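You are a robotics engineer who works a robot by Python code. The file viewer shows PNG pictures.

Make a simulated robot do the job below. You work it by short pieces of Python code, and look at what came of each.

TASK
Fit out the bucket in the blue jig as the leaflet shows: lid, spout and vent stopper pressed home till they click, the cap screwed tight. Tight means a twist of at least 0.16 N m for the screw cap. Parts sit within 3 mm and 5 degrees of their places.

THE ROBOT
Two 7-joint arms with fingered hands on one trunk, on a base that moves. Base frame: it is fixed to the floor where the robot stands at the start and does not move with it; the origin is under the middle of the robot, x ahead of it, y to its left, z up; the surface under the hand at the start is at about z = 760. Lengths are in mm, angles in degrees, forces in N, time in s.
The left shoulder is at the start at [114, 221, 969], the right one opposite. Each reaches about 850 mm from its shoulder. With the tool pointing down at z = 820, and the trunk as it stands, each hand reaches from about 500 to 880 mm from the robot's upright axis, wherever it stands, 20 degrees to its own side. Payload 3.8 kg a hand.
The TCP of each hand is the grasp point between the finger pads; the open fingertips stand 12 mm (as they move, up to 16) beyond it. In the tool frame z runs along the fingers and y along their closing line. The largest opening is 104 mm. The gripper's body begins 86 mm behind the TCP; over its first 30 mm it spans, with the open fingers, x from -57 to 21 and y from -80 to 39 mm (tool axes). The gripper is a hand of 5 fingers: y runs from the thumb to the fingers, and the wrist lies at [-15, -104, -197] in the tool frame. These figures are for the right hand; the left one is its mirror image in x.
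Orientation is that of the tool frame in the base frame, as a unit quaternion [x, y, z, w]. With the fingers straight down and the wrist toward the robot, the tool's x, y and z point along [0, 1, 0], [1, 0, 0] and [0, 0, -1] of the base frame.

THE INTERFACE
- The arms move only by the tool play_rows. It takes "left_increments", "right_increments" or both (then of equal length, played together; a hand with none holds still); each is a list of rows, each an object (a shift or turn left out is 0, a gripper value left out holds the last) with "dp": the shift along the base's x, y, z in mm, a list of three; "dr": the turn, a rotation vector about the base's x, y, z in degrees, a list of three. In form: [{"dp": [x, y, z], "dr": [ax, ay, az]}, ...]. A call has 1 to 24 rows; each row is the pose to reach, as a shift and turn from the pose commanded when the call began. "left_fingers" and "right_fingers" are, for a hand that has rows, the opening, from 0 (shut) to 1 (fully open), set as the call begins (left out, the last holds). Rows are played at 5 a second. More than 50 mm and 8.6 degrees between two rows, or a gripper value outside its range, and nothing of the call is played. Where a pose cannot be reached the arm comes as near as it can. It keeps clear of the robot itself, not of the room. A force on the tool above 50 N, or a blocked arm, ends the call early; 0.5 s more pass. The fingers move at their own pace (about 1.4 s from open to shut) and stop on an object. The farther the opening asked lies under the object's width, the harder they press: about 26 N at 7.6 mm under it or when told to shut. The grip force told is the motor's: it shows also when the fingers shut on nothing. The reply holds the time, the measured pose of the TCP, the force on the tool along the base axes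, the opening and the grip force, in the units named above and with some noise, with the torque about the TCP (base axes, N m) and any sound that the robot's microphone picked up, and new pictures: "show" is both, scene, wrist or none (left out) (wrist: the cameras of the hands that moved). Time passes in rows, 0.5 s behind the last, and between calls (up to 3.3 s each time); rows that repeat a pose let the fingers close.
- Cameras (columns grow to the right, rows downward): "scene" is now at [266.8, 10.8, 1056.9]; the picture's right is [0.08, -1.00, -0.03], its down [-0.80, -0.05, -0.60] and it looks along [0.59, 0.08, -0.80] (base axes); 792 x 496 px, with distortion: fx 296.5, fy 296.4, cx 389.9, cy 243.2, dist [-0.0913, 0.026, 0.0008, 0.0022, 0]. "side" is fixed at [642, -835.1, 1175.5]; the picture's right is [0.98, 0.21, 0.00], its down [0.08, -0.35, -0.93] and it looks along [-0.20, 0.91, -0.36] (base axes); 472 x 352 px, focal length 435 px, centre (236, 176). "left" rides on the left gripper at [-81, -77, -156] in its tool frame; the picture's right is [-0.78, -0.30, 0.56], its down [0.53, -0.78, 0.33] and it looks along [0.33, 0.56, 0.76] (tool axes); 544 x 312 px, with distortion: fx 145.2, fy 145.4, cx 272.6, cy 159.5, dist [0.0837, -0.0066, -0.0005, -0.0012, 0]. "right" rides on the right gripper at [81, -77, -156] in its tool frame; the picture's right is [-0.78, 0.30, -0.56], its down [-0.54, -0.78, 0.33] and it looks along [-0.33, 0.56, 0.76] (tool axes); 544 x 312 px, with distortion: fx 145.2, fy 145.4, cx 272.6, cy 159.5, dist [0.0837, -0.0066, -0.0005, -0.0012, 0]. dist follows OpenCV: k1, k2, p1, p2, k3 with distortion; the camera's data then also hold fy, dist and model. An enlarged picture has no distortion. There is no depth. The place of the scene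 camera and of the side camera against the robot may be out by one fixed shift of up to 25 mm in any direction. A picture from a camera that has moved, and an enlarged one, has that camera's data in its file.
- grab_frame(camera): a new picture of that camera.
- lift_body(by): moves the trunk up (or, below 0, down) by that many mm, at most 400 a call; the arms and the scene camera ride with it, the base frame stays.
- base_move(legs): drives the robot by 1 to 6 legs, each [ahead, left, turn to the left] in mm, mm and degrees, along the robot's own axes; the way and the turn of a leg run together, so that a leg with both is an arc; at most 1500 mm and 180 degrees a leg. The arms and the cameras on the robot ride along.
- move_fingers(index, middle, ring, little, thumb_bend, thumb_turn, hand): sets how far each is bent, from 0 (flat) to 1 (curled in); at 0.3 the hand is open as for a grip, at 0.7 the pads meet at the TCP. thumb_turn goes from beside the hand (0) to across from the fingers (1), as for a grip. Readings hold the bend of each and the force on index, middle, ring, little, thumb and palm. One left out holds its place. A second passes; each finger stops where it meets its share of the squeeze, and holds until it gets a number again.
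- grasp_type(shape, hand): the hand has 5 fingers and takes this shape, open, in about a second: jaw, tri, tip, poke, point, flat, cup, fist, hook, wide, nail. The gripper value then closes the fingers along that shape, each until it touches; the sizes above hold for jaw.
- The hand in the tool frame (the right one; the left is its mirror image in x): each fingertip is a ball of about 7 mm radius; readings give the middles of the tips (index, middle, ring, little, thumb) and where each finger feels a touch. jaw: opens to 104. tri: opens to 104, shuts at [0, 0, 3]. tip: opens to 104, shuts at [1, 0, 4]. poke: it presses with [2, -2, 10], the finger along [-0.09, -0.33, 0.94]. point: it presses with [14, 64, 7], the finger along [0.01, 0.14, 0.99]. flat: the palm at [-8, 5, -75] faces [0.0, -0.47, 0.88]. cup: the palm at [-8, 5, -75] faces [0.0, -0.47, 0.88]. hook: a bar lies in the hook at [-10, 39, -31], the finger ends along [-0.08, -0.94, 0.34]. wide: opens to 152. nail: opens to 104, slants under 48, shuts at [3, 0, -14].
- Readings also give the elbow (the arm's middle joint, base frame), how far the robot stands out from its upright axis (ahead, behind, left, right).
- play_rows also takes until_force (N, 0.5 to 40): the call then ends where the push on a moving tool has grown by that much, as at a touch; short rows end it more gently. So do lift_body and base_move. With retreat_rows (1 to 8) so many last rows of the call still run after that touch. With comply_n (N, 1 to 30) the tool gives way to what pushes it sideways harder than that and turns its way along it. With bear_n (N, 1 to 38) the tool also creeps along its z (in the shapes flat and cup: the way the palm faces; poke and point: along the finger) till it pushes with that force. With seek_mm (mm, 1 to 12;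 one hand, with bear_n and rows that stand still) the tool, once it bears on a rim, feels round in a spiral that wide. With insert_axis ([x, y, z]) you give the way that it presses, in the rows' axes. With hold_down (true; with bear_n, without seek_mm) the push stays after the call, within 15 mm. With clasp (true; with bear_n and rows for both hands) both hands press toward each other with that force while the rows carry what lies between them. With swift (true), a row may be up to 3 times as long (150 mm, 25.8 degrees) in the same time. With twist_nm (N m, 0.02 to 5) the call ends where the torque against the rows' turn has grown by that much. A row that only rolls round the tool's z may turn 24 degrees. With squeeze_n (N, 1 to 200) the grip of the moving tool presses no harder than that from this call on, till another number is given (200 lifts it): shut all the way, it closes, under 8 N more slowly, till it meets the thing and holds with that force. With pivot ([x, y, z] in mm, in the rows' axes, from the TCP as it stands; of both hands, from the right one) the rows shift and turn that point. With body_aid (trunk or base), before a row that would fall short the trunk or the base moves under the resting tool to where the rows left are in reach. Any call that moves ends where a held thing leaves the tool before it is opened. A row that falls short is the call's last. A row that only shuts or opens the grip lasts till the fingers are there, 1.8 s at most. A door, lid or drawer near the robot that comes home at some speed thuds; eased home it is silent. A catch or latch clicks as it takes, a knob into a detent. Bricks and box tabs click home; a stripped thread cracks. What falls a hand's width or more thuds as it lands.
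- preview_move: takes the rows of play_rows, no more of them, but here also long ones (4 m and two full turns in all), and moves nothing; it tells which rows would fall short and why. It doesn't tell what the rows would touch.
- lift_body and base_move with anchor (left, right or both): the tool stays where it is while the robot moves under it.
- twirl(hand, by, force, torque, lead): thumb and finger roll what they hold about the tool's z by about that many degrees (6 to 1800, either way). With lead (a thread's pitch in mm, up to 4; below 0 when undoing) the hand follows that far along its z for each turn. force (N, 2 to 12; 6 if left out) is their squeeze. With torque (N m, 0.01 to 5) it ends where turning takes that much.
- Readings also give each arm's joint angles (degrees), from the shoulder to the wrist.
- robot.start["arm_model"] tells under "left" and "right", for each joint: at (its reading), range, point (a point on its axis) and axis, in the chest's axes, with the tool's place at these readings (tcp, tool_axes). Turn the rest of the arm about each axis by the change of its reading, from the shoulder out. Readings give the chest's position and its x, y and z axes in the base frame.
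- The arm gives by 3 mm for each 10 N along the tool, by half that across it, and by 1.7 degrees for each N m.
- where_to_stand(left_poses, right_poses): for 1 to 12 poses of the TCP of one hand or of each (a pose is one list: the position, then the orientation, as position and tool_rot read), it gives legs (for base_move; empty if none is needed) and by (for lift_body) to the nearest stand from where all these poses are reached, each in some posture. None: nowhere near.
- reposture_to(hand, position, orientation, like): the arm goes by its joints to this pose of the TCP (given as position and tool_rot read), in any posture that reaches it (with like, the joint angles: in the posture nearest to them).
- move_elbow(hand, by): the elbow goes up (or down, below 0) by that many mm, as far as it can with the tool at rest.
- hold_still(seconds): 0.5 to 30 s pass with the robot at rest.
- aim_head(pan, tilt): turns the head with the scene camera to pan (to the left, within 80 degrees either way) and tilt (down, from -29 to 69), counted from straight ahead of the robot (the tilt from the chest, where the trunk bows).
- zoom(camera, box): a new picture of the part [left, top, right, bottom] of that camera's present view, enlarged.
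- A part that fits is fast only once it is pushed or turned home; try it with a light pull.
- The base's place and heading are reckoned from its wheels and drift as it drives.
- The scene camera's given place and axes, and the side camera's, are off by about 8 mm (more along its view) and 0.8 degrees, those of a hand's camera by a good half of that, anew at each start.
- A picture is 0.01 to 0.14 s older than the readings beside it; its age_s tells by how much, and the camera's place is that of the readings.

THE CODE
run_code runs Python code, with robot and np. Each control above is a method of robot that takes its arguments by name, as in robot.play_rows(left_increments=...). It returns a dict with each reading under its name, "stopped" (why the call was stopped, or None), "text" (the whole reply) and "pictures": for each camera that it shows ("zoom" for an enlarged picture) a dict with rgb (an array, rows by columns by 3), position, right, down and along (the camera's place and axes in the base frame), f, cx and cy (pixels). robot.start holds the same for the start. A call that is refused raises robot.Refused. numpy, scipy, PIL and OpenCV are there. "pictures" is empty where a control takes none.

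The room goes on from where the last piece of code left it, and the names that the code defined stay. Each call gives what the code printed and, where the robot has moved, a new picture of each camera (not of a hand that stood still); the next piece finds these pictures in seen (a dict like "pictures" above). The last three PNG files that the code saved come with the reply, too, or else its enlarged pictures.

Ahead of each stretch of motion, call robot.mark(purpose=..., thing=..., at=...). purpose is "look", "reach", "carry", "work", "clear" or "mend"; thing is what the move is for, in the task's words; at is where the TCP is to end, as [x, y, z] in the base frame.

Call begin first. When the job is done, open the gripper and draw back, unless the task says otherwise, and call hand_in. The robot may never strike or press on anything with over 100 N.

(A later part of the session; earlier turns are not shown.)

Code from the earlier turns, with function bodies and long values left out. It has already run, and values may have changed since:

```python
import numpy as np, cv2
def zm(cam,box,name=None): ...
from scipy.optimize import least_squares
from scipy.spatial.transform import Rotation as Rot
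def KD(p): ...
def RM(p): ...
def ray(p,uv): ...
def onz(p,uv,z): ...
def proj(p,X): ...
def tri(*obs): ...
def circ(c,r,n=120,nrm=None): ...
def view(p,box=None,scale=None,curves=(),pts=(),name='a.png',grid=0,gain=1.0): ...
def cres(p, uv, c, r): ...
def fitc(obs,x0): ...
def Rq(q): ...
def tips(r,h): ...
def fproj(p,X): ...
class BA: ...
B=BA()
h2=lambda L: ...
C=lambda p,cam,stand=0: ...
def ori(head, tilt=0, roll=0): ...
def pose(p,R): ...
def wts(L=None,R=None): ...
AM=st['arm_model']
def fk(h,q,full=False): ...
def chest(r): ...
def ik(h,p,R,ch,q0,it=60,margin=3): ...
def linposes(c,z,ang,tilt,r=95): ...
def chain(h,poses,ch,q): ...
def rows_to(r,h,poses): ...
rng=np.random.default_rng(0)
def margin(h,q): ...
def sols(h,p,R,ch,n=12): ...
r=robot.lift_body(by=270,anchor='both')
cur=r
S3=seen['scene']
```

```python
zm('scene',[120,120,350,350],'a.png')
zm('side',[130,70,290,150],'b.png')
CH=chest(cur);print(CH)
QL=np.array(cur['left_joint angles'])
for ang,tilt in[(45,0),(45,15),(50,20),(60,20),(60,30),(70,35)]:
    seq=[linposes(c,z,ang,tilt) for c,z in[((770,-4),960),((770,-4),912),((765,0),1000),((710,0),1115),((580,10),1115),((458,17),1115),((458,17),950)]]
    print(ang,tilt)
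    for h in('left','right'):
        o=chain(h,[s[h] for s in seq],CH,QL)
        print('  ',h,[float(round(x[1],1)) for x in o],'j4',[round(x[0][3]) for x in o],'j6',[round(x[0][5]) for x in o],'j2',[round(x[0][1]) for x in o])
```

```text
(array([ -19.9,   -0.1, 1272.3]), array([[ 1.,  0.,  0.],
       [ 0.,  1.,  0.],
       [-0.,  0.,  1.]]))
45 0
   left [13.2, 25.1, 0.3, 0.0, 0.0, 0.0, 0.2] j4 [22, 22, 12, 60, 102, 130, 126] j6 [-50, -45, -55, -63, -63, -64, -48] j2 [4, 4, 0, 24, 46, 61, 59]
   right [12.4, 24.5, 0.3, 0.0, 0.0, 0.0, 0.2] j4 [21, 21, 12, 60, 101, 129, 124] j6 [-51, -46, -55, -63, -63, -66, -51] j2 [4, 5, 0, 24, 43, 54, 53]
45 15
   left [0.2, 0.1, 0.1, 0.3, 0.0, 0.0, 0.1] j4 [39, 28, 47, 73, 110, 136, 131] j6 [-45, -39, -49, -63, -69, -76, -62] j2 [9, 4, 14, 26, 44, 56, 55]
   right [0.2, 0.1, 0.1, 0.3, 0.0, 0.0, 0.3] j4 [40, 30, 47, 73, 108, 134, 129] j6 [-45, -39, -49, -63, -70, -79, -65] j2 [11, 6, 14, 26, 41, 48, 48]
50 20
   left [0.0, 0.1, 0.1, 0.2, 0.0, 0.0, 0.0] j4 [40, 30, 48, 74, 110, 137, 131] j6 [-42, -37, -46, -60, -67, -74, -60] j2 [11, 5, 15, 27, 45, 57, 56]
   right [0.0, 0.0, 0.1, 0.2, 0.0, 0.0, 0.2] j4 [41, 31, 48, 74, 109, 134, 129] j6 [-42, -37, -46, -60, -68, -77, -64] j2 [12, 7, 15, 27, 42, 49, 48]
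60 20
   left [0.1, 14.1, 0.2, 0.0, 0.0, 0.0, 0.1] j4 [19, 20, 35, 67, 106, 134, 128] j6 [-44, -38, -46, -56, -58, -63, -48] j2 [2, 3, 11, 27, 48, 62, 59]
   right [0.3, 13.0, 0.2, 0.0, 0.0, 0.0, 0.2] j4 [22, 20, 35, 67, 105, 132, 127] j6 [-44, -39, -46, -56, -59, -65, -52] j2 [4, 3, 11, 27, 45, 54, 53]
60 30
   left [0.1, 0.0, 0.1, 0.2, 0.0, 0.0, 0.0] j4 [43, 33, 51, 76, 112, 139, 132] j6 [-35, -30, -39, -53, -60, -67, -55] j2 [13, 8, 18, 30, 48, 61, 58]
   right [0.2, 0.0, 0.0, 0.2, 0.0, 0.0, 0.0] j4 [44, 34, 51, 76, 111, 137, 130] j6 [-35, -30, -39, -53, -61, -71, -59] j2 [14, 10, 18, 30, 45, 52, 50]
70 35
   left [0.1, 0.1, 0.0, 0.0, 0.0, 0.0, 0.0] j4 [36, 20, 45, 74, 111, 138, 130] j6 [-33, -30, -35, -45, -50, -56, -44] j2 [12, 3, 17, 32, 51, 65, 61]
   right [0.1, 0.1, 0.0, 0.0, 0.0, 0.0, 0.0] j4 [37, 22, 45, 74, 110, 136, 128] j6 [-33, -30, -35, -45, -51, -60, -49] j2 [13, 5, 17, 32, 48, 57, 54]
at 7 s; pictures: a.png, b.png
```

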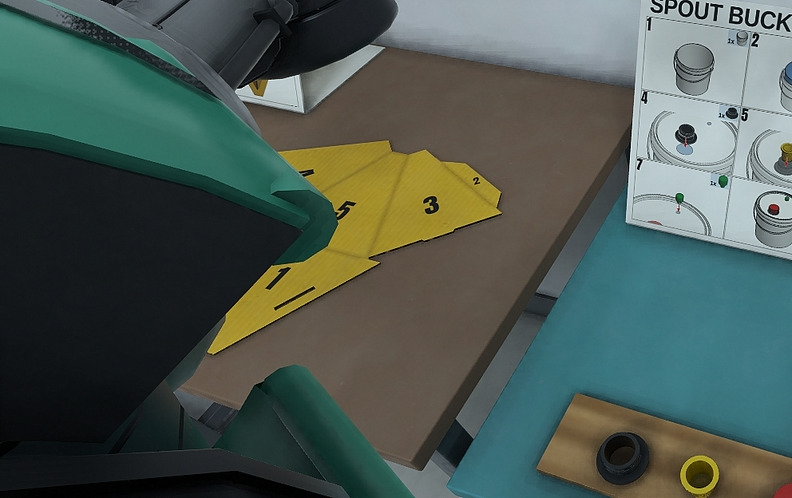

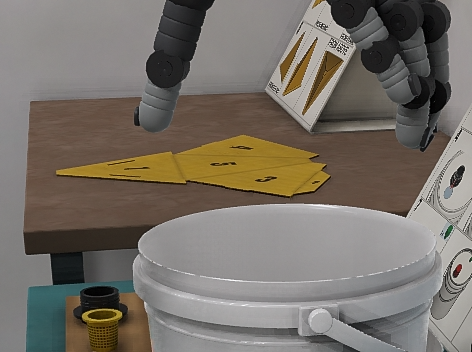

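```python
LC=np.array([769.5,-3.6]);BC=np.array([458.3,16.8])
pre=linposes(LC-[10,0],990,60,30)
gr=linposes(LC,917,60,30)
def interp(a,b,n):
    (p0,R0),(p1,R1)=a,b;p0=np.array(p0,float);p1=np.array(p1,float);rv=(R1*R0.inv()).as_rotvec()
    return [(p0+(p1-p0)*t,Rot.from_rotvec(rv*t)*R0) for t in np.arange(1,n+1)/n]
def now(h,r=None):
    r=r or cur;return np.array(r[h+'_position']),Rq(r[h+'_tool_rot'])
for h in('left','right'):
    P=interp(now(h),pre[h],12)+interp(pre[h],gr[h],4)
    r=robot.preview_move(**{h+'_increments':rows_to(cur,h,P)});print(r['text'])
qR=np.array(cur['right_joint angles'])
for s in sols('right',*pre['right'],CH,n=8):
    q=s[1];path=np.array([CH[1]@fk('right',qR+(q-qR)*t)[0]+CH[0] for t in np.linspace(0,1,7)])
    print(round(s[0]),q.round(),s[2].round());print(path.round().tolist())
```

```text
every row is in reach
left fingertips at the last pose, as now bent (base frame): [[748.0, 26.0, 913.0], [761.0, 32.0, 921.0], [773.0, 38.0, 933.0], [774.0, 42.0, 957.0], [693.0, 129.0, 917.0]]
right hand would fall short: row 8, 9, 10, 11, 12, 13, 14, 15, 16 (row 8: joint 1, 2 at its end (1 is at the shoulder); short by 18.0 mm and 4.0 degrees; another posture of the arm reaches the last pose; with body_aid the robot looks for a place from which the rows are in reach)
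right fingertips at the last pose, as now bent (base frame): [[747.0, -34.0, 914.0], [760.0, -40.0, 921.0], [772.0, -47.0, 933.0], [774.0, -50.0, 957.0], [692.0, -137.0, 917.0]]
42 [ 80.  19. -86.  53.  72. -37. -32.] [ 299. -290. 1213.]
[[528.0, -291.0, 1084.0], [524.0, -476.0, 1103.0], [498.0, -555.0, 1032.0], [519.0, -509.0, 933.0], [584.0, -376.0, 880.0], [654.0, -218.0, 902.0], [712.0, -86.0, 990.0]]
42 [ 77.  19. -80.  53.  68. -39. -33.] [ 297. -289. 1203.]
[[528.0, -291.0, 1084.0], [526.0, -475.0, 1106.0], [500.0, -558.0, 1039.0], [520.0, -519.0, 940.0], [585.0, -389.0, 885.0], [656.0, -228.0, 905.0], [712.0, -86.0, 990.0]]
37 [ 65.  14. -52.  53.  49. -50. -42.] [ 285. -267. 1154.]
[[528.0, -291.0, 1084.0], [535.0, -472.0, 1120.0], [511.0, -572.0, 1067.0], [523.0, -558.0, 970.0], [585.0, -443.0, 902.0], [662.0, -270.0, 909.0], [712.0, -86.0, 990.0]]
29 [ 58.   6. -32.  53.  35. -55. -50.] [ 276. -238. 1129.]
[[528.0, -291.0, 1084.0], [541.0, -472.0, 1132.0], [517.0, -583.0, 1087.0], [525.0, -584.0, 989.0], [585.0, -476.0, 911.0], [664.0, -294.0, 909.0], [712.0, -86.0, 990.0]]
25 [  96.   15. -122.   53.  103.  -23.  -31.] [ 308. -274. 1277.]
[[528.0, -291.0, 1084.0], [510.0, -478.0, 1080.0], [484.0, -523.0, 984.0], [513.0, -429.0, 883.0], [570.0, -271.0, 848.0], [631.0, -144.0, 881.0], [712.0, -86.0, 990.0]]
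18 [ 54.  -5.  -8.  53.  17. -60. -62.] [ 266. -190. 1114.]
[[528.0, -291.0, 1084.0], [550.0, -473.0, 1151.0], [523.0, -601.0, 1119.0], [524.0, -621.0, 1016.0], [581.0, -519.0, 923.0], [665.0, -324.0, 908.0], [712.0, -86.0, 990.0]]
at 7 s; pictures: scene, side
```

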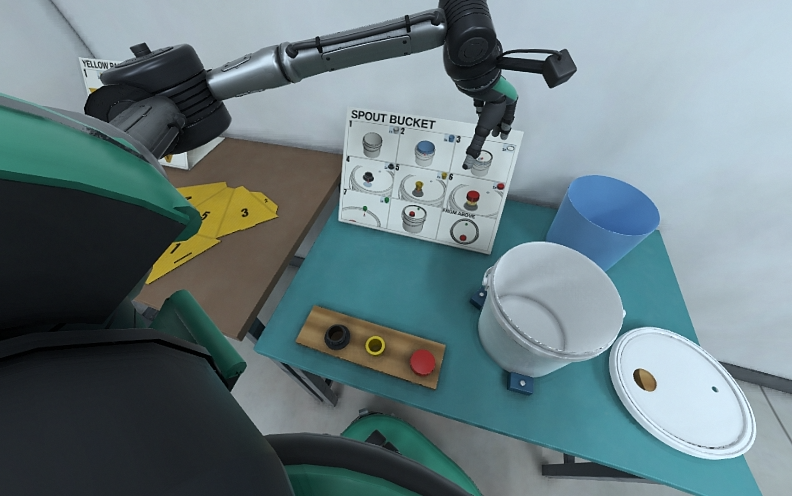

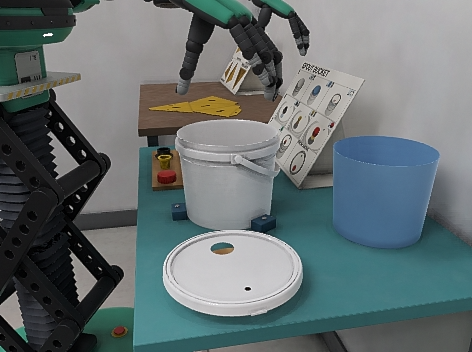

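```python
robot.mark(purpose="reach", thing="liner", at=[722,-86,917])
pre=linposes(LC-[15,0],1020,60,30)
p,R=pre['right']
try:
    r=robot.reposture_to(hand='right',position=[float(x) for x in p],orientation=[float(x) for x in R.as_quat()],like=[80,22,-80,58,70,-42,-30]);cur=r;print(r['text'])
except robot.Refused as e: print('refused',e)
```

```text
time_s: 11.7
left_position: [532.9, 227.9, 1087.2]
left_tool_rot: [0.707, 0.707, -0.001, -0.001]
left_force: [-0.2, 0.4, 0.0]
left_ft_torque: [0.02, -0.06, 0.02]
left_gripper_width: 103.8
left_grip_force: 0.1
left_shape: jaw
left_bend: [0.3, 0.3, 0.3, 0.3, 0.3, 0.97]
left_finger forces: [0.1, 0.0, 0.0, 0.0, 0.0, 0.0]
left_fingertips: [[-5.0, 57.6, 3.1], [11.9, 59.8, 3.8], [28.5, 60.9, -0.6], [42.0, 57.8, -19.5], [-0.5, -58.7, 2.0]]
left_joint angles: [75.4, 59.8, -68.7, 108.8, 57.2, -73.9, 48.7]
left_elbow: [186.2, 459.8, 1232.3]
right_position: [707.2, -84.8, 1019.1]
right_tool_rot: [0.251, 0.933, -0.067, 0.251]
right_force: [0.2, -0.1, 0.3]
right_ft_torque: [-0.02, -0.03, 0.0]
right_gripper_width: 103.8
right_grip_force: 0.0
right_shape: jaw
right_bend: [0.3, 0.3, 0.3, 0.3, 0.3, 0.97]
right_finger forces: [0.0, 0.0, 0.1, 0.0, 0.0, 0.1]
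right_fingertips: [[6.2, 58.3, 3.2], [-10.9, 58.1, 4.1], [-28.0, 59.3, 0.8], [-43.5, 57.2, -19.7], [-0.2, -58.8, 2.0]]
right_joint angles: [79.7, 21.3, -81.3, 57.5, 68.0, -41.9, -29.8]
right_elbow: [295.7, -298.4, 1218.8]
trunk travel left (down, up): [-345.0, 111.0]
robot x, y, heading: [4.0, 1.4, -0.2]
stands out: [770.0, 316.0, 534.0, 372.0]
chest position: [-18.8, 0.0, 1275.5]
chest axes: [[0.9994, 0.0, -0.034], [0.0, 1.0, -0.0001], [0.034, 0.0001, 0.9994]]
head pan, tilt: [40.1, 50.1]
at 12 s; pictures: scene, right, side
```

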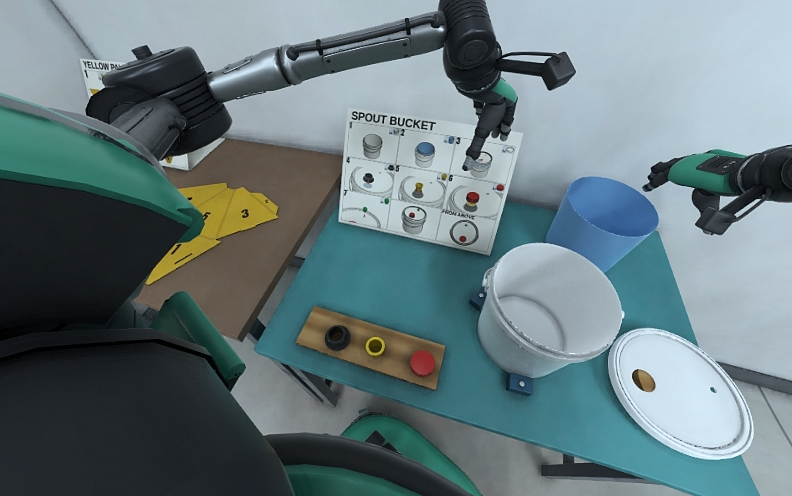

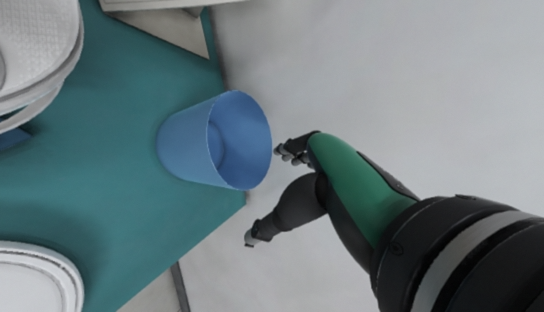

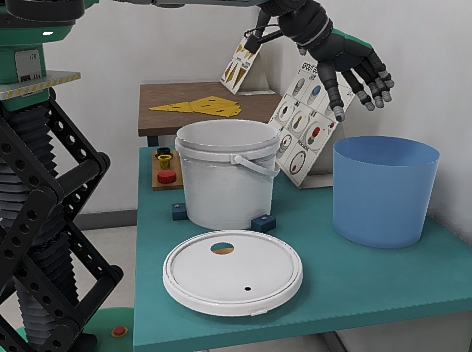

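```python
from scipy.spatial.transform import Slerp
CMD={'left':now('left'),'right':pre['right']}
def brief(r,hs=('left','right')):
    print('t',r['time_s'],'stopped:',r['stopped'])
    for h in hs:
        R=Rq(r[h+'_tool_rot']);y=R.apply([0,1,0]);z=R.apply([0,0,1])
        print(h,r[h+'_position'],'head %.1f'%np.degrees(np.arctan2(y[1],y[0])),'z',np.round(z,3).tolist(),'F',r[h+'_force'],'T',r[h+'_ft_torque'],'w',r[h+'_gripper_width'],'g',r[h+'_grip_force'],'ff',r[h+'_finger forces'],'q',r[h+'_joint angles'])
    known=('time_s','left_','right_','trunk','robot x','stands','chest','head pan')
    for l in r['text'].split('\n'):
        if not l.startswith(known) or 'touch' in l or 'mean' in l: print('  >',l)
def sample(way,n,smooth=0,ease=True,wrot=5.0):
    P=np.array([w[0] for w in way],float);Rs=Rot.concatenate([w[1] for w in way])
    d=[max(np.linalg.norm(P[i+1]-P[i]),wrot*np.degrees((Rs[i+1]*Rs[i].inv()).magnitude()),1e-6) for i in range(len(way)-1)]
    s=np.r_[0,np.cumsum(d)];s/=s[-1];s[-1]=1
    u=np.linspace(0,1,401);PP=np.c_[[np.interp(u,s,P[:,k]) for k in range(3)]].T;RR=Slerp(s,Rs)(u)
    if smooth:
        k=int(400*smooth/sum(d));Q=PP.copy();qq=RR.as_quat()
        for i in range(1,401):
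            if qq[i]@qq[i-1]<0: qq[i]*=-1
        q2=qq.copy()
        for i in range(401):
            m=min(k,i,400-i);Q[i]=PP[i-m:i+m+1].mean(0);q2[i]=qq[i-m:i+m+1].mean(0)
        PP=Q;RR=Rot.from_quat(q2)
    t=np.arange(1,n+1)/n
    if ease: t=0.45*t+0.55*(3*t*t-2*t**3)
    x=t*400;sl=Slerp(np.arange(401),RR)
    return [(np.array([np.interp(a,np.arange(401),PP[:,k]) for k in range(3)]),sl([min(a,400)])[0]) for a in x]
def mkrows(h,P):
    p0,R0=CMD[h]
    return [{'dp':[float(x) for x in np.array(p)-p0],'dr':[float(x) for x in np.degrees((R*R0.inv()).as_rotvec())]} for p,R in P]
def steps(h,P):
    Q=[CMD[h]]+list(P)
    return round(max(np.linalg.norm(Q[i+1][0]-Q[i][0]) for i in range(len(P))),1),round(max(np.degrees((Q[i+1][1]*Q[i][1].inv()).magnitude()) for i in range(len(P))),1)
def prev(**PP):
    r=robot.preview_move(**{h+'_increments':mkrows(h,P) for h,P in PP.items()})
    print({h:(len(P),steps(h,P)) for h,P in PP.items()},r['text'].split('\n')[0][:400]);return 'every row is in reach' in r['text']
def play(PP,fingers=None,**kw):
    global cur
    a={h+'_increments':mkrows(h,P) for h,P in PP.items()}
    for h,f in (fingers or {}).items(): a[h+'_fingers']=float(f)
    r=robot.play_rows(**a,**kw);cur=r
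    for h,P in PP.items():
        CMD[h]=(np.array(P[-1][0],float),P[-1][1])
        if r['stopped'] or 'bear_n' in kw or 'comply_n' in kw: CMD[h]=now(h,r)
    brief(r,list(PP));return r
gr=linposes(LC,917,60,30,r=94.5)
preL=linposes(LC-[8,0],1000,60,30)
PL=sample([CMD['left'],(np.array([640,130,1065.]),ori(-40,0,20)),preL['left'],gr['left']],18,smooth=40)
PR=[CMD['right']]*8+sample([CMD['right'],gr['right']],10)
if prev(left=PL,right=PR):
    robot.grasp_type(shape='tri',hand='left');robot.grasp_type(shape='tri',hand='right')
    r=play({'left':PL,'right':PR},{'left':.5,'right':.5})
    print(tips(r,'left'),tips(r,'right'))
```

```text
{'left': (18, (np.float64(27.9), np.float64(5.9))), 'right': (18, (np.float64(13.2), np.float64(0.0)))} every row is in reach
t 17.8 stopped: None
left [720.4, 79.2, 919.6] head -59.9 z [0.439, 0.248, -0.864] F [0.5, 0.2, 0.5] T [-0.04, -0.03, 0.01] w 51.3 g 0.1 ff [0.0, 0.3, 0.0, 0.0, 0.0, 0.0] q [70.1, 8.8, -75.0, 34.6, 70.3, -32.2, -46.3]
right [722.3, -83.2, 929.5] head 60.0 z [0.456, -0.234, -0.859] F [-4.1, -1.5, 20.3] T [0.52, -0.44, 0.06] w 50.5 g 0.0 ff [0.1, 20.6, 0.0, 0.0, 0.0, 0.0] q [71.2, 11.2, -78.2, 37.7, 72.6, -30.5, -44.6]
  > right_touch: [-, [-4.6, 32.3, 5.7], -, -, -]
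  > left joints allow a turn about the tool's z of: [0.0, 0.0]
  > right joints allow a turn about the tool's z of: [0.0, 0.0]
[[731.8  47.8 912. ]
 [745.8  55.3 920.9]
 [711.2  81.8 980.2]
 [716.5  86.9 991.2]
 [705.  109.2 916.6]] [[ 733.4  -51.8  922.1]
 [ 743.8  -65.1  934.8]
 [ 712.4  -87.1  988.7]
 [ 716.   -91.8 1000.6]
 [ 706.4 -113.3  925.6]]
at 18 s; pictures: scene, right, left, side
```

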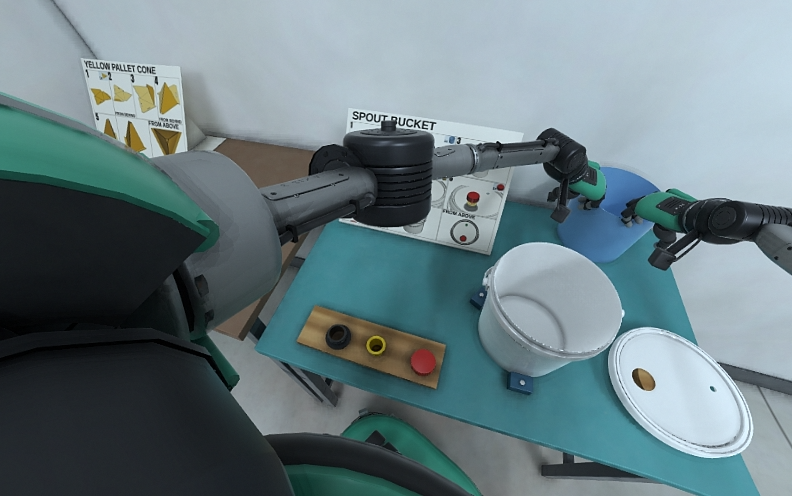

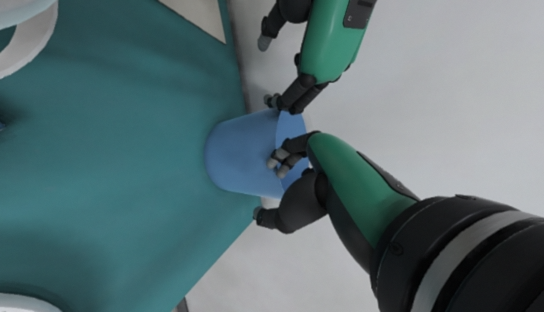

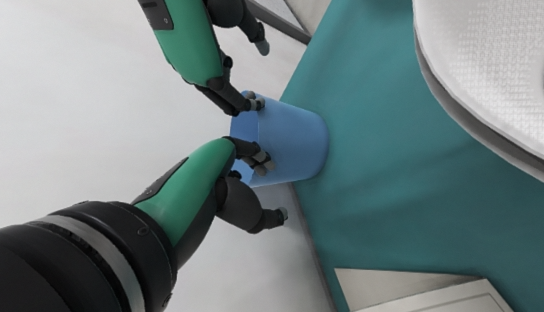

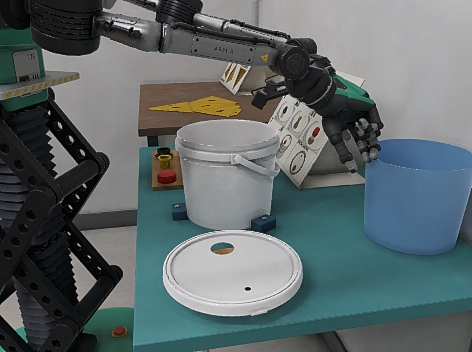

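```python
Z1=zm('side',[320,100,472,262])
view(C(Z1,'side'),curves=[circ([*LC,930],96)],pts=list(tips(cur,'left'))+list(tips(cur,'right')),name='a.png',scale=2,grid=50)
Z2=zm('scene',[530,140,700,280])
view(C(Z2,'scene'),curves=[circ([*LC,930],96)],pts=list(tips(cur,'left'))+list(tips(cur,'right')),name='b.png',scale=1.4,grid=50)
view(C(S3,'scene'),[450,130,792,480],curves=[circ([*LC,930],96),circ([*BC,945],103.8)],name='c.png')
print(cur['text'])
```

```text
time_s: 17.8
left_position: [720.4, 79.2, 919.6]
left_tool_rot: [0.932, 0.251, 0.253, -0.065]
left_force: [0.5, 0.2, 0.5]
left_ft_torque: [-0.04, -0.03, 0.01]
left_gripper_width: 51.3
left_grip_force: 0.1
left_shape: tri
left_bend: [0.5, 0.5, 0.95, 0.96, 0.51, 1.0]
left_finger forces: [0.0, 0.3, 0.0, 0.0, 0.0, 0.0]
left_fingertips: [[-9.0, 32.8, 3.8], [9.2, 33.4, 4.1], [24.8, -6.5, -55.7], [36.5, -8.2, -61.6], [0.0, -33.7, 3.3]]
left_joint angles: [70.1, 8.8, -75.0, 34.6, 70.3, -32.2, -46.3]
left_elbow: [294.3, 237.5, 1174.5]
right_position: [722.3, -83.2, 929.5]
right_tool_rot: [0.253, 0.93, -0.055, 0.26]
right_force: [-4.1, -1.5, 20.3]
right_ft_torque: [0.52, -0.44, 0.06]
right_gripper_width: 50.5
right_grip_force: 0.0
right_shape: tri
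right_bend: [0.5, 0.56, 0.95, 0.96, 0.5, 1.0]
right_finger forces: [0.1, 20.6, 0.0, 0.0, 0.0, 0.0]
right_fingertips: [[9.5, 32.5, 4.1], [-10.6, 26.6, 1.0], [-24.7, -6.6, -54.4], [-35.5, -8.5, -61.9], [0.4, -34.1, 3.1]]
right_touch: [-, [-4.6, 32.3, 5.7], -, -, -]
right_joint angles: [71.2, 11.2, -78.2, 37.7, 72.6, -30.5, -44.6]
right_elbow: [293.5, -248.4, 1176.7]
left joints allow a turn about the tool's z of: [0.0, 0.0]
right joints allow a turn about the tool's z of: [0.0, 0.0]
trunk travel left (down, up): [-345.0, 111.0]
robot x, y, heading: [3.9, 1.4, -0.2]
stands out: [759.0, 316.0, 310.0, 321.0]
chest position: [-23.4, -0.4, 1274.3]
chest axes: [[0.9995, -0.0002, -0.0307], [0.0002, 1.0, 0.0], [0.0307, 0.0, 0.9995]]
head pan, tilt: [40.1, 50.1]
at 18 s; pictures: a.png, b.png, c.png
```

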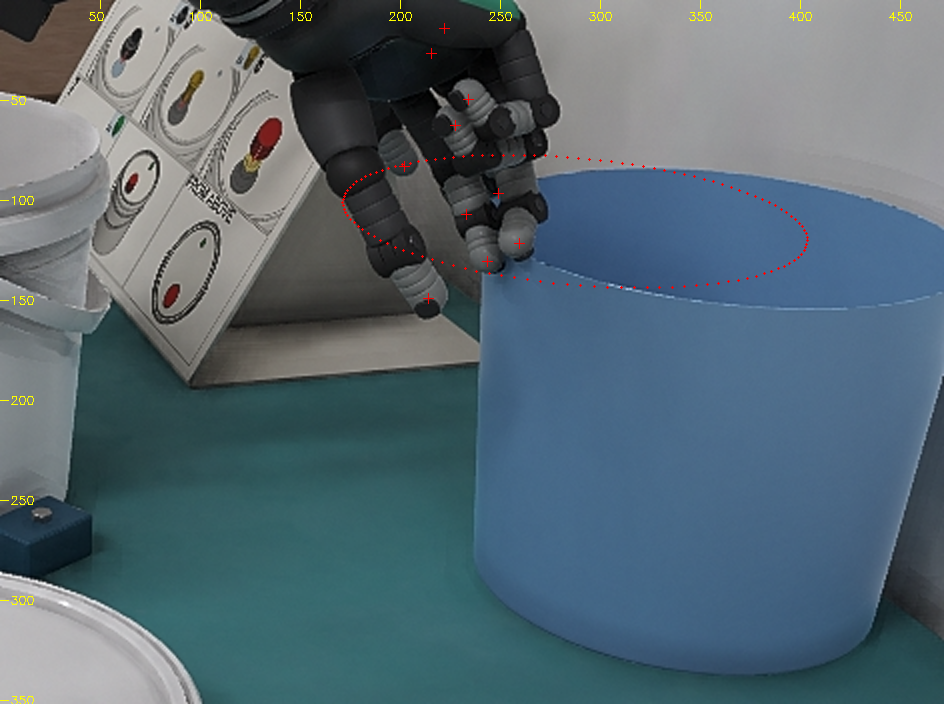

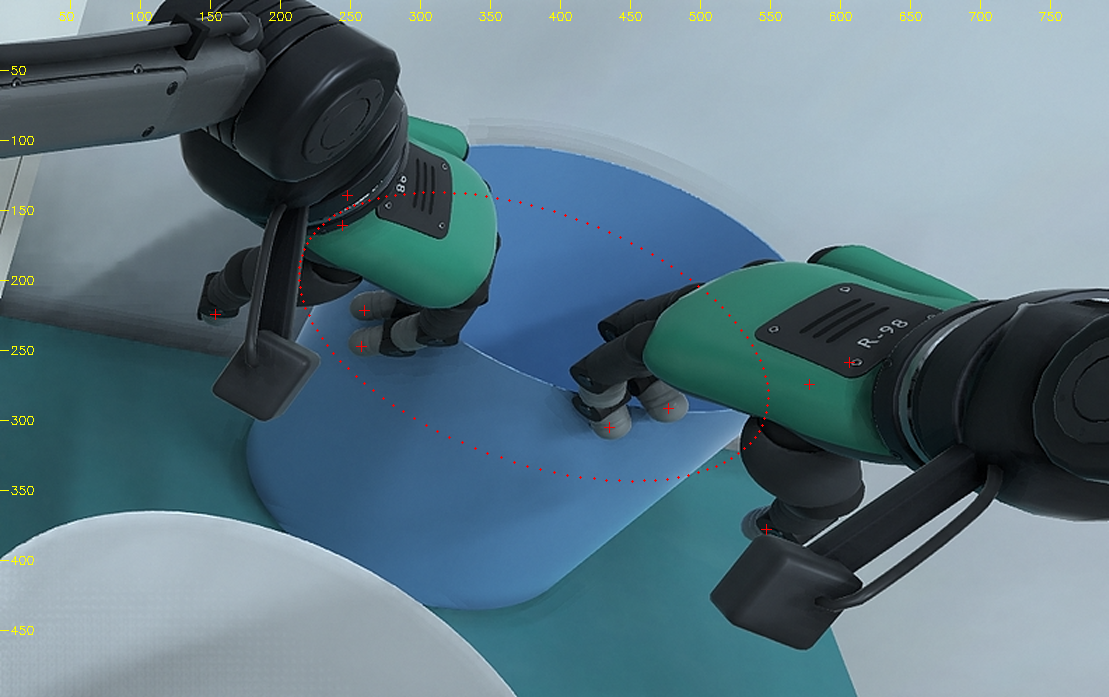

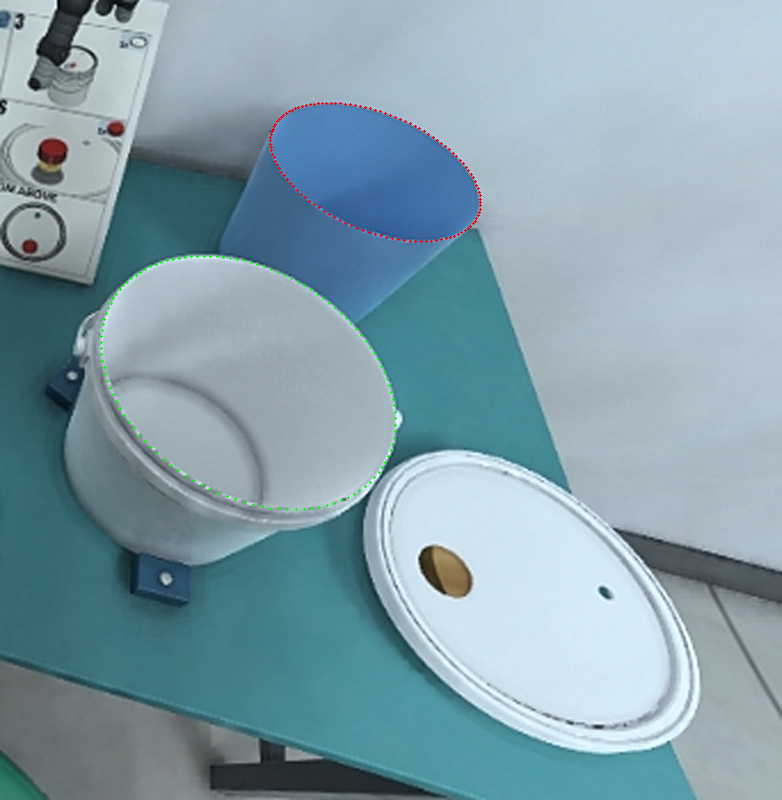

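```python
for p,R in PL: print(p,(p+R.apply([-9,33,4])),np.linalg.norm((p+R.apply([-9,33,4]))[:2]-LC).round(1))
def fitcirc(obs,x0,fix=()):
    x0=np.array(x0,float);fr=[i for i in range(len(x0)) if i not in fix]
    def un(y): x=x0.copy();x[fr]=y;return x
    f=lambda y:np.concatenate([B.one(('c',p,cam,sd,un(y),np.array(uv,float).reshape(-1,2),1,''),B.v) for p,cam,sd,uv in obs])
    s=least_squares(f,x0[fr],diff_step=None,jac='3-point');return un(s.x),s.fun
sc=lambda L,k:[((a+.5)/k-.5,(b+.5)/k-.5) for a,b in L]
print(fitcirc([(Z1,'side',0,sc([(700,170),(880,192),(800,308),(620,287),(930,299)],2)),(Z2,'scene',0,sc([(500,145),(650,177),(780,256),(480,353),(560,387),(700,411)],1.4))],[830,-10,930,96]))
print(fitcirc([(Z1,'side',0,sc([(745,674),(560,634),(850,650)],2)),(Z2,'scene',0,sc([(480,609),(248,460),(420,603)],1.4))],[830,-10,761,84],fix=(2,3)))
print(onz(C(S3,'scene'),[(510,199),(655,229)],760))
```

```text
[ 538.9  222.4 1086. ] [ 571.6  212.2 1081.9] 292.8
[ 546.7  215.3 1084.3] [ 578.9  203.5 1080.3] 281.5
[ 556.1  206.6 1082.4] [ 587.6  193.1 1078.3] 267.9
[ 566.9  196.8 1080.1] [ 597.4  181.2 1076. ] 252.6
[ 578.8  185.9 1077.7] [ 608.1  168.2 1073.3] 235.7
[ 591.7  174.2 1075. ] [ 619.4  154.3 1070.3] 217.8
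[ 605.2  161.8 1072.2] [ 631.2  139.8 1067.1] 199.3
[ 619.1  149.1 1069.3] [ 643.1  125.  1063.6] 180.3
[ 634.1  136.  1064.3] [ 655.9  110.1 1058. ] 160.7
[ 651.1  122.7 1054.1] [ 670.6   95.2 1047.3] 139.8
[ 669.6  109.5 1039. ] [ 686.8   80.5 1031.9] 117.9
[ 688.2   96.5 1022.6] [ 703.1   66.4 1015.2] 96.5
[ 703.2   86.5 1005.1] [716.2  55.5 997.4] 79.6
[712.6  80.8 985.5] [724.5  49.4 977.6] 69.6
[717.4  78.6 965.1] [728.9  47.1 957.1] 65.0
[719.4  78.4 945.6] [730.9  46.9 937.7] 63.6
[721.   78.3 929.4] [732.5  46.8 921.5] 62.5
[722.2  78.2 917. ] [733.7  46.8 909. ] 61.8
(array([830.9, -14.8, 929.6,  96.3]), array([ 0.1, -4.3,  0.3, -0.5, -1.1,  1.3,  1.2,  0.2, -0.2,  0.5, -0. ]))
(array([832. , -14.1, 761. ,  84. ]), array([ 2.1,  2.4,  1.9, -1. ,  2.6,  0.2]))
[[ 831.9  222.3  760. ]
 [ 988.2 -158.9  760. ]]
at 18 s; pictures: none, as the robot has not moved
```

```python
LC=np.array([831.0,-14.5])
for ang,tilt in[(60,30),(55,25),(55,30)]:
    gr=linposes(LC,917,ang,tilt,r=94.5)
    r=robot.preview_move(**{h+'_increments':mkrows(h,[gr[h]]) for h in gr});print(ang,tilt,r['text'])
    r=robot.where_to_stand(left_poses=[pose(*gr['left'])],right_poses=[pose(*gr['right'])]);print(r['text'])
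```

```text
60 30 left hand would fall short: row 1 (row 1: the arm is stretched; short by 49.0 mm and 0.0 degrees; the last pose is in reach with the trunk moved by -250.0 mm; with body_aid the robot looks for a place from which the rows are in reach)
right hand would fall short: row 1 (row 1: the arm is stretched; short by 47.0 mm and 0.0 degrees; the last pose is in reach with the trunk moved by -100.0 mm; with body_aid the robot looks for a place from which the rows are in reach)
left fingertips at the last pose, as now bent (base frame): [[796.0, 35.0, 910.0], [809.0, 43.0, 919.0], [776.0, 70.0, 978.0], [780.0, 74.0, 990.0], [769.0, 97.0, 916.0]]
right fingertips at the last pose, as now bent (base frame): [[795.0, -65.0, 909.0], [805.0, -78.0, 921.0], [775.0, -100.0, 977.0], [780.0, -103.0, 989.0], [768.0, -127.0, 914.0]]
legs: [[150.0, -225.0, 0.0], [0.0, 0.0, 15.0]]
by: -200.0
55 25 left hand would fall short: row 1 (row 1: the arm is stretched; short by 45.0 mm and 6.0 degrees; the last pose is in reach with the trunk moved by -250.0 mm; with body_aid the robot looks for a place from which the rows are in reach)
right hand would fall short: row 1 (row 1: the arm is stretched; short by 42.0 mm and 6.0 degrees; the last pose is in reach with the trunk moved by -250.0 mm; with body_aid the robot looks for a place from which the rows are in reach)
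left fingertips at the last pose, as now bent (base frame): [[791.0, 32.0, 911.0], [804.0, 41.0, 919.0], [773.0, 68.0, 979.0], [778.0, 73.0, 990.0], [759.0, 91.0, 916.0]]
right fingertips at the last pose, as now bent (base frame): [[790.0, -61.0, 910.0], [800.0, -75.0, 920.0], [772.0, -97.0, 977.0], [777.0, -102.0, 988.0], [758.0, -121.0, 914.0]]
legs: [[150.0, -225.0, 0.0], [0.0, 0.0, 15.0]]
by: -200.0
55 30 left hand would fall short: row 1 (row 1: the arm is stretched; short by 43.0 mm and 3.0 degrees; the last pose is in reach with the trunk moved by -100.0 mm; with body_aid the robot looks for a place from which the rows are in reach)
right hand would fall short: row 1 (row 1: the arm is stretched; short by 39.0 mm and 3.0 degrees; the last pose is in reach with the trunk moved by -200.0 mm; with body_aid the robot looks for a place from which the rows are in reach)
left fingertips at the last pose, as now bent (base frame): [[791.0, 32.0, 910.0], [804.0, 41.0, 919.0], [768.0, 65.0, 978.0], [773.0, 69.0, 990.0], [759.0, 91.0, 916.0]]
right fingertips at the last pose, as now bent (base frame): [[791.0, -62.0, 909.0], [800.0, -75.0, 921.0], [768.0, -94.0, 977.0], [772.0, -99.0, 989.0], [758.0, -121.0, 914.0]]
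legs: [[150.0, -225.0, 0.0], [0.0, 0.0, 15.0]]
by: -200.0
at 18 s; pictures: scene, side
```

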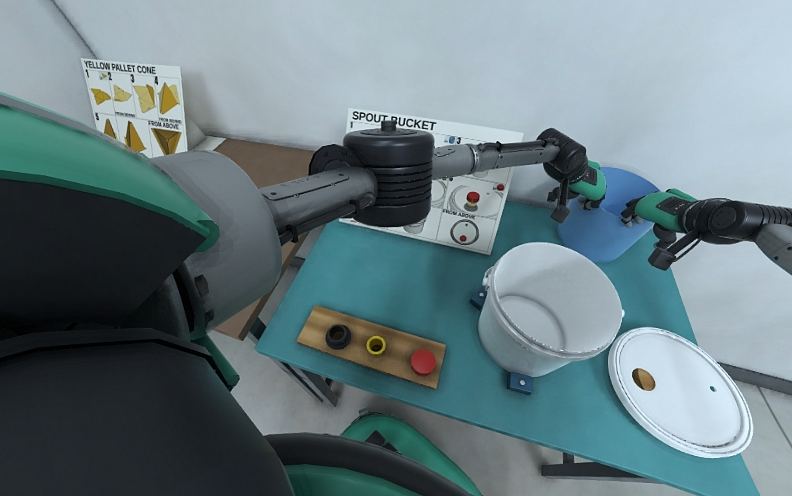

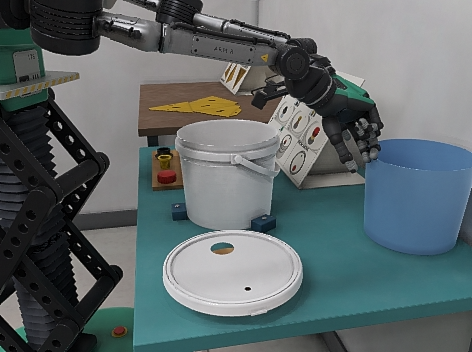

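```python
robot.mark(purpose="mend", thing="liner", at=[784,-96,917])
PP={h:sample([CMD[h],(CMD[h][0]+[0,0,52],CMD[h][1])],4) for h in('left','right')}
r=play(PP)
r=robot.lift_body(by=-150,anchor='both');cur=r;brief(r);print(r['chest position'],r['chest axes'],r['left_elbow'],r['right_elbow'])
CH=chest(cur)
for h in CMD: CMD[h]=now(h)
Z1=zm('side',[320,100,472,262]);Z2=robot.grab_frame(camera='scene')['pictures']['scene']
view(C(Z1,'side'),curves=[circ([*LC,930],96)],pts=list(tips(cur,'left'))+list(tips(cur,'right')),name='a.png',scale=2,grid=50)
```

```text
t 19.2 stopped: None
left [724.1, 77.9, 970.3] head -59.8 z [0.435, 0.248, -0.865] F [0.4, 0.1, 0.0] T [0.0, 0.01, 0.02] w 52.2 g 0.0 ff [0.1, 0.1, 0.1, 0.0, 0.1, 0.0] q [74.6, 13.7, -77.6, 44.0, 68.8, -37.1, -38.7]
right [721.4, -84.3, 968.6] head 60.0 z [0.435, -0.25, -0.865] F [-0.4, -0.7, -0.1] T [0.01, 0.01, 0.0] w 53.6 g 0.0 ff [0.0, 0.1, 0.0, 0.0, 0.0, 0.0] q [76.0, 15.0, -81.5, 45.0, 71.8, -35.9, -38.0]
  > left joints allow a turn about the tool's z of: [10.0, -100.0]
  > right joints allow a turn about the tool's z of: [0.0, -10.0]
t 22.1 stopped: None
left [723.8, 78.0, 969.7] head -59.8 z [0.435, 0.248, -0.865] F [0.1, -0.1, 0.1] T [0.02, 0.01, 0.02] w 52.2 g 0.1 ff [0.0, 0.0, 0.0, 0.0, 0.0, 0.1] q [94.0, 25.5, -73.7, 69.2, 66.2, -55.9, -25.2]
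right [721.3, -84.6, 969.7] head 60.0 z [0.435, -0.25, -0.865] F [-0.8, 0.0, 0.1] T [0.0, 0.0, 0.02] w 52.0 g 0.1 ff [0.0, 0.1, 0.0, 0.0, 0.0, 0.0] q [96.0, 27.0, -77.3, 69.9, 68.8, -54.3, -24.7]
[21.3, -0.1, 1121.5] [[0.9842, 0.0, -0.1772], [0.0, 1.0, 0.0], [0.1772, 0.0, 0.9842]] [334.3, 318.0, 1092.8] [333.5, -330.1, 1102.1]
at 22 s; pictures: scene, right, left, side, a.png
```

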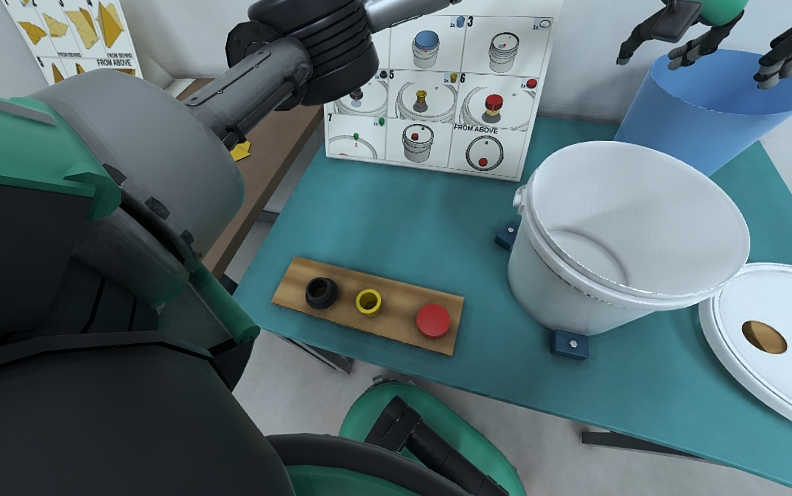

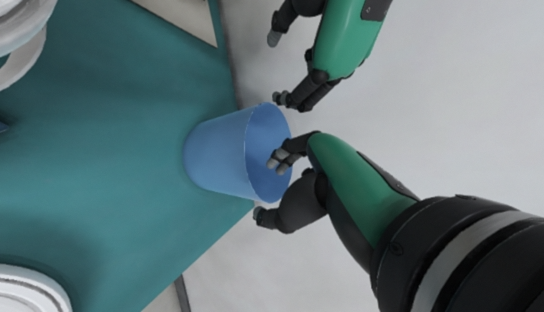

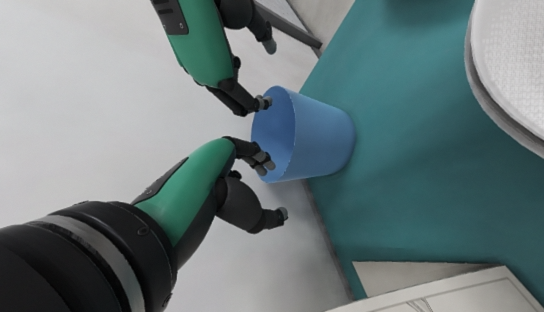

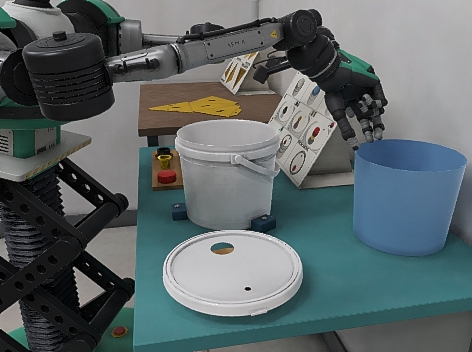

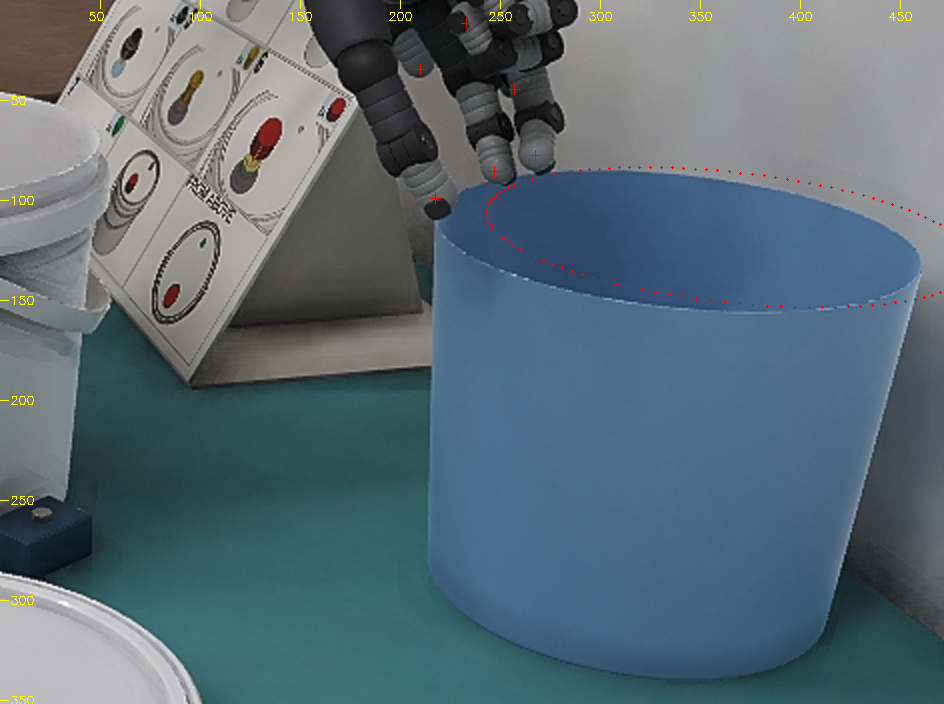

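```python
def snap(p,cam,x,stand=0,n=72,w=6,sel=None,pol=0,minmag=4):
    """edge points near a projected circle"""
    q=C(p,cam,stand);P=circ(x[:3],x[3],n,x[4:7] if len(x)>4 else None);U=fproj(q,P);T=np.roll(U,-1,0)-np.roll(U,1,0);N=np.c_[T[:,1],-T[:,0]];N/=np.linalg.norm(N,axis=1)[:,None]
    N*=np.sign(((U-U.mean(0))*N).sum(1))[:,None]
    im=cv2.GaussianBlur(p['rgb'].astype(np.float32),(0,0),0.8);H,W=im.shape[:2];s=np.arange(-w,w+.01,.25);out=[]
    for i in range(n):
        if sel is not None and not sel(P[i]): continue
        L=U[i]+s[:,None]*N[i]
        if L.min()<1 or L[:,0].max()>W-2 or L[:,1].max()>H-2: continue
        v=cv2.remap(im,L[:,0].astype(np.float32)[None],L[:,1].astype(np.float32)[None],cv2.INTER_CUBIC)[0]
        g=v[4:]-v[:-4];m=np.linalg.norm(g,axis=1) if pol==0 else pol*g.sum(1)/1.7
        k=m.argmax()
        if m[k]>minmag and 0<k<len(m)-1: out.append(L[k+2])
    return np.array(out)
Zr=zm('right',[175,90,305,215]);Zl=zm('left',[240,75,365,195])
x,e=fitcirc([(Z1,'side',0,sc([(435,215),(640,170),(921,268),(760,311),(560,287)],2))],[810,-25,930,96],fix=(2,3));print(x,e)
obs=[(p,c,0,snap(p,c,x,w=5)) for p,c in[(Z1,'side'),(Z2,'scene'),(Zr,'right'),(Zl,'left')]]
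view(C(Zr,'right'),curves=[circ(x[:3],x[3])],name='a.png',scale=1.6);view(C(Zl,'left'),curves=[circ(x[:3],x[3])],name='b.png',scale=1.6);view(C(Z2,'scene'),[560,0,792,200],curves=[circ(x[:3],x[3])],name='c.png',scale=3)
```

```text
[808.8 -22.7 930.   96. ] [ 0.  -0.2  0.  -0.2 -0. ]
at 22 s; pictures: a.png, b.png, c.png
```

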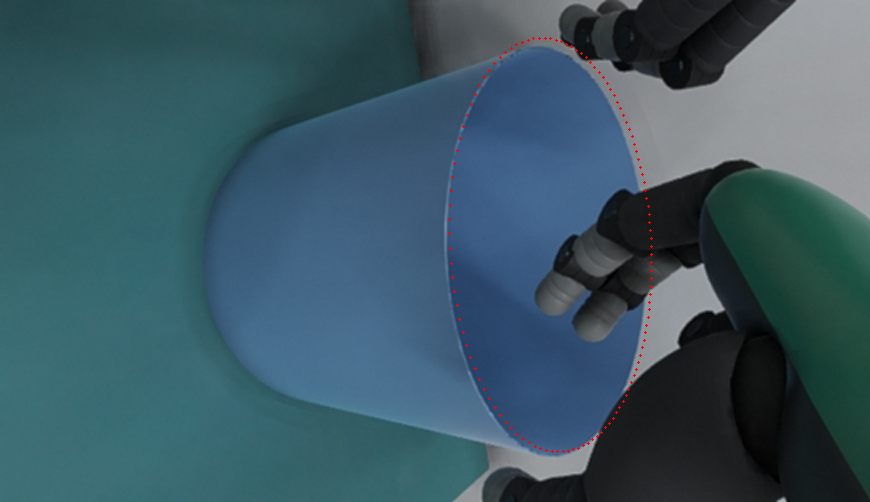

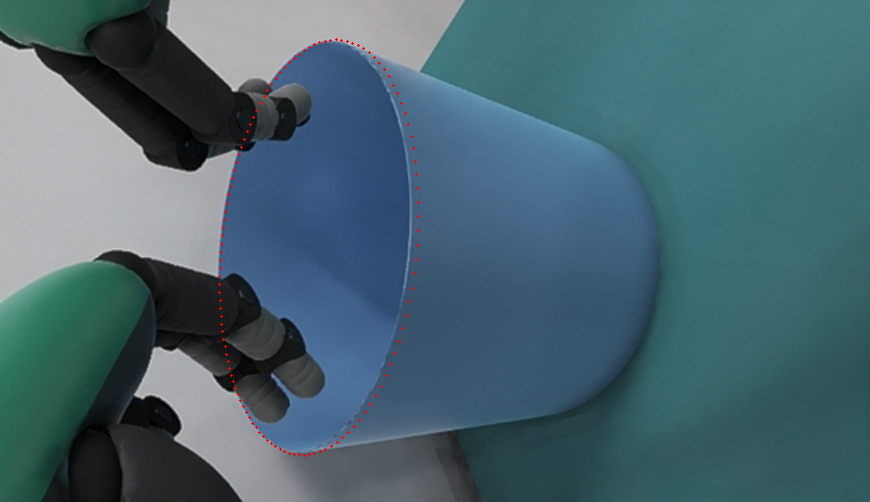

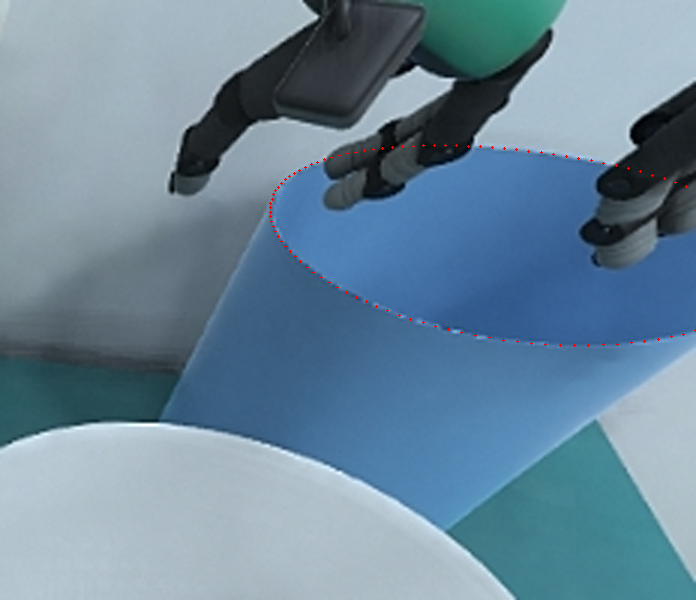

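```python
LC=np.array([808.8,-23.0])
gr=linposes(LC,917,60,30,r=94.5);ab=linposes(LC,958,60,30,r=94.5)
PP={h:sample([CMD[h],ab[h],gr[h]],12,smooth=10) for h in gr}
robot.mark(purpose="reach", thing="liner", at=[float(v) for v in gr['right'][0]])
if prev(**PP):
    r=play(PP,until_force=4)
    Z1=zm('side',[320,100,472,262])
    view(C(Z1,'side'),curves=[circ([*LC,930],96)],pts=list(tips(cur,'left'))+list(tips(cur,'right')),name='a.png',scale=2,grid=50)
    print(tips(r,'left'),tips(r,'right'))
```

```text
{'right': (12, (np.float64(8.9), np.float64(0.0))), 'left': (12, (np.float64(8.6), np.float64(0.1)))} every row is in reach
t 26.2 stopped: None
right [762.0, -106.6, 916.7] head 60.0 z [0.435, -0.25, -0.865] F [0.4, -0.6, -0.3] T [-0.02, 0.02, 0.02] w 52.0 g 0.0 ff [0.1, 0.0, 0.0, 0.0, 0.0, 0.1] q [91.2, 21.4, -75.6, 54.5, 71.6, -48.0, -36.8]
left [760.4, 59.9, 916.7] head -60.0 z [0.429, 0.253, -0.867] F [-0.3, -0.2, -0.1] T [-0.02, 0.03, 0.0] w 52.2 g 0.1 ff [0.1, 0.1, 0.0, 0.1, 0.0, 0.0] q [90.8, 14.7, -73.4, 50.9, 66.6, -49.6, -33.7]
  > left joints allow a turn about the tool's z of: [20.0, -110.0]
  > right joints allow a turn about the tool's z of: [120.0, -20.0]
[[771.6  28.6 908.8]
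 [784.3  35.7 917.6]
 [751.9  62.2 977.4]
 [757.4  67.2 988.3]
 [745.   89.9 914. ]] [[ 772.9  -75.4  908.4]
 [ 787.3  -83.2  918.1]
 [ 753.6 -109.4  976.1]
 [ 757.4 -113.8  988.1]
 [ 746.  -136.7  913.8]]
at 26 s; pictures: scene, right, left, side, a.png
```

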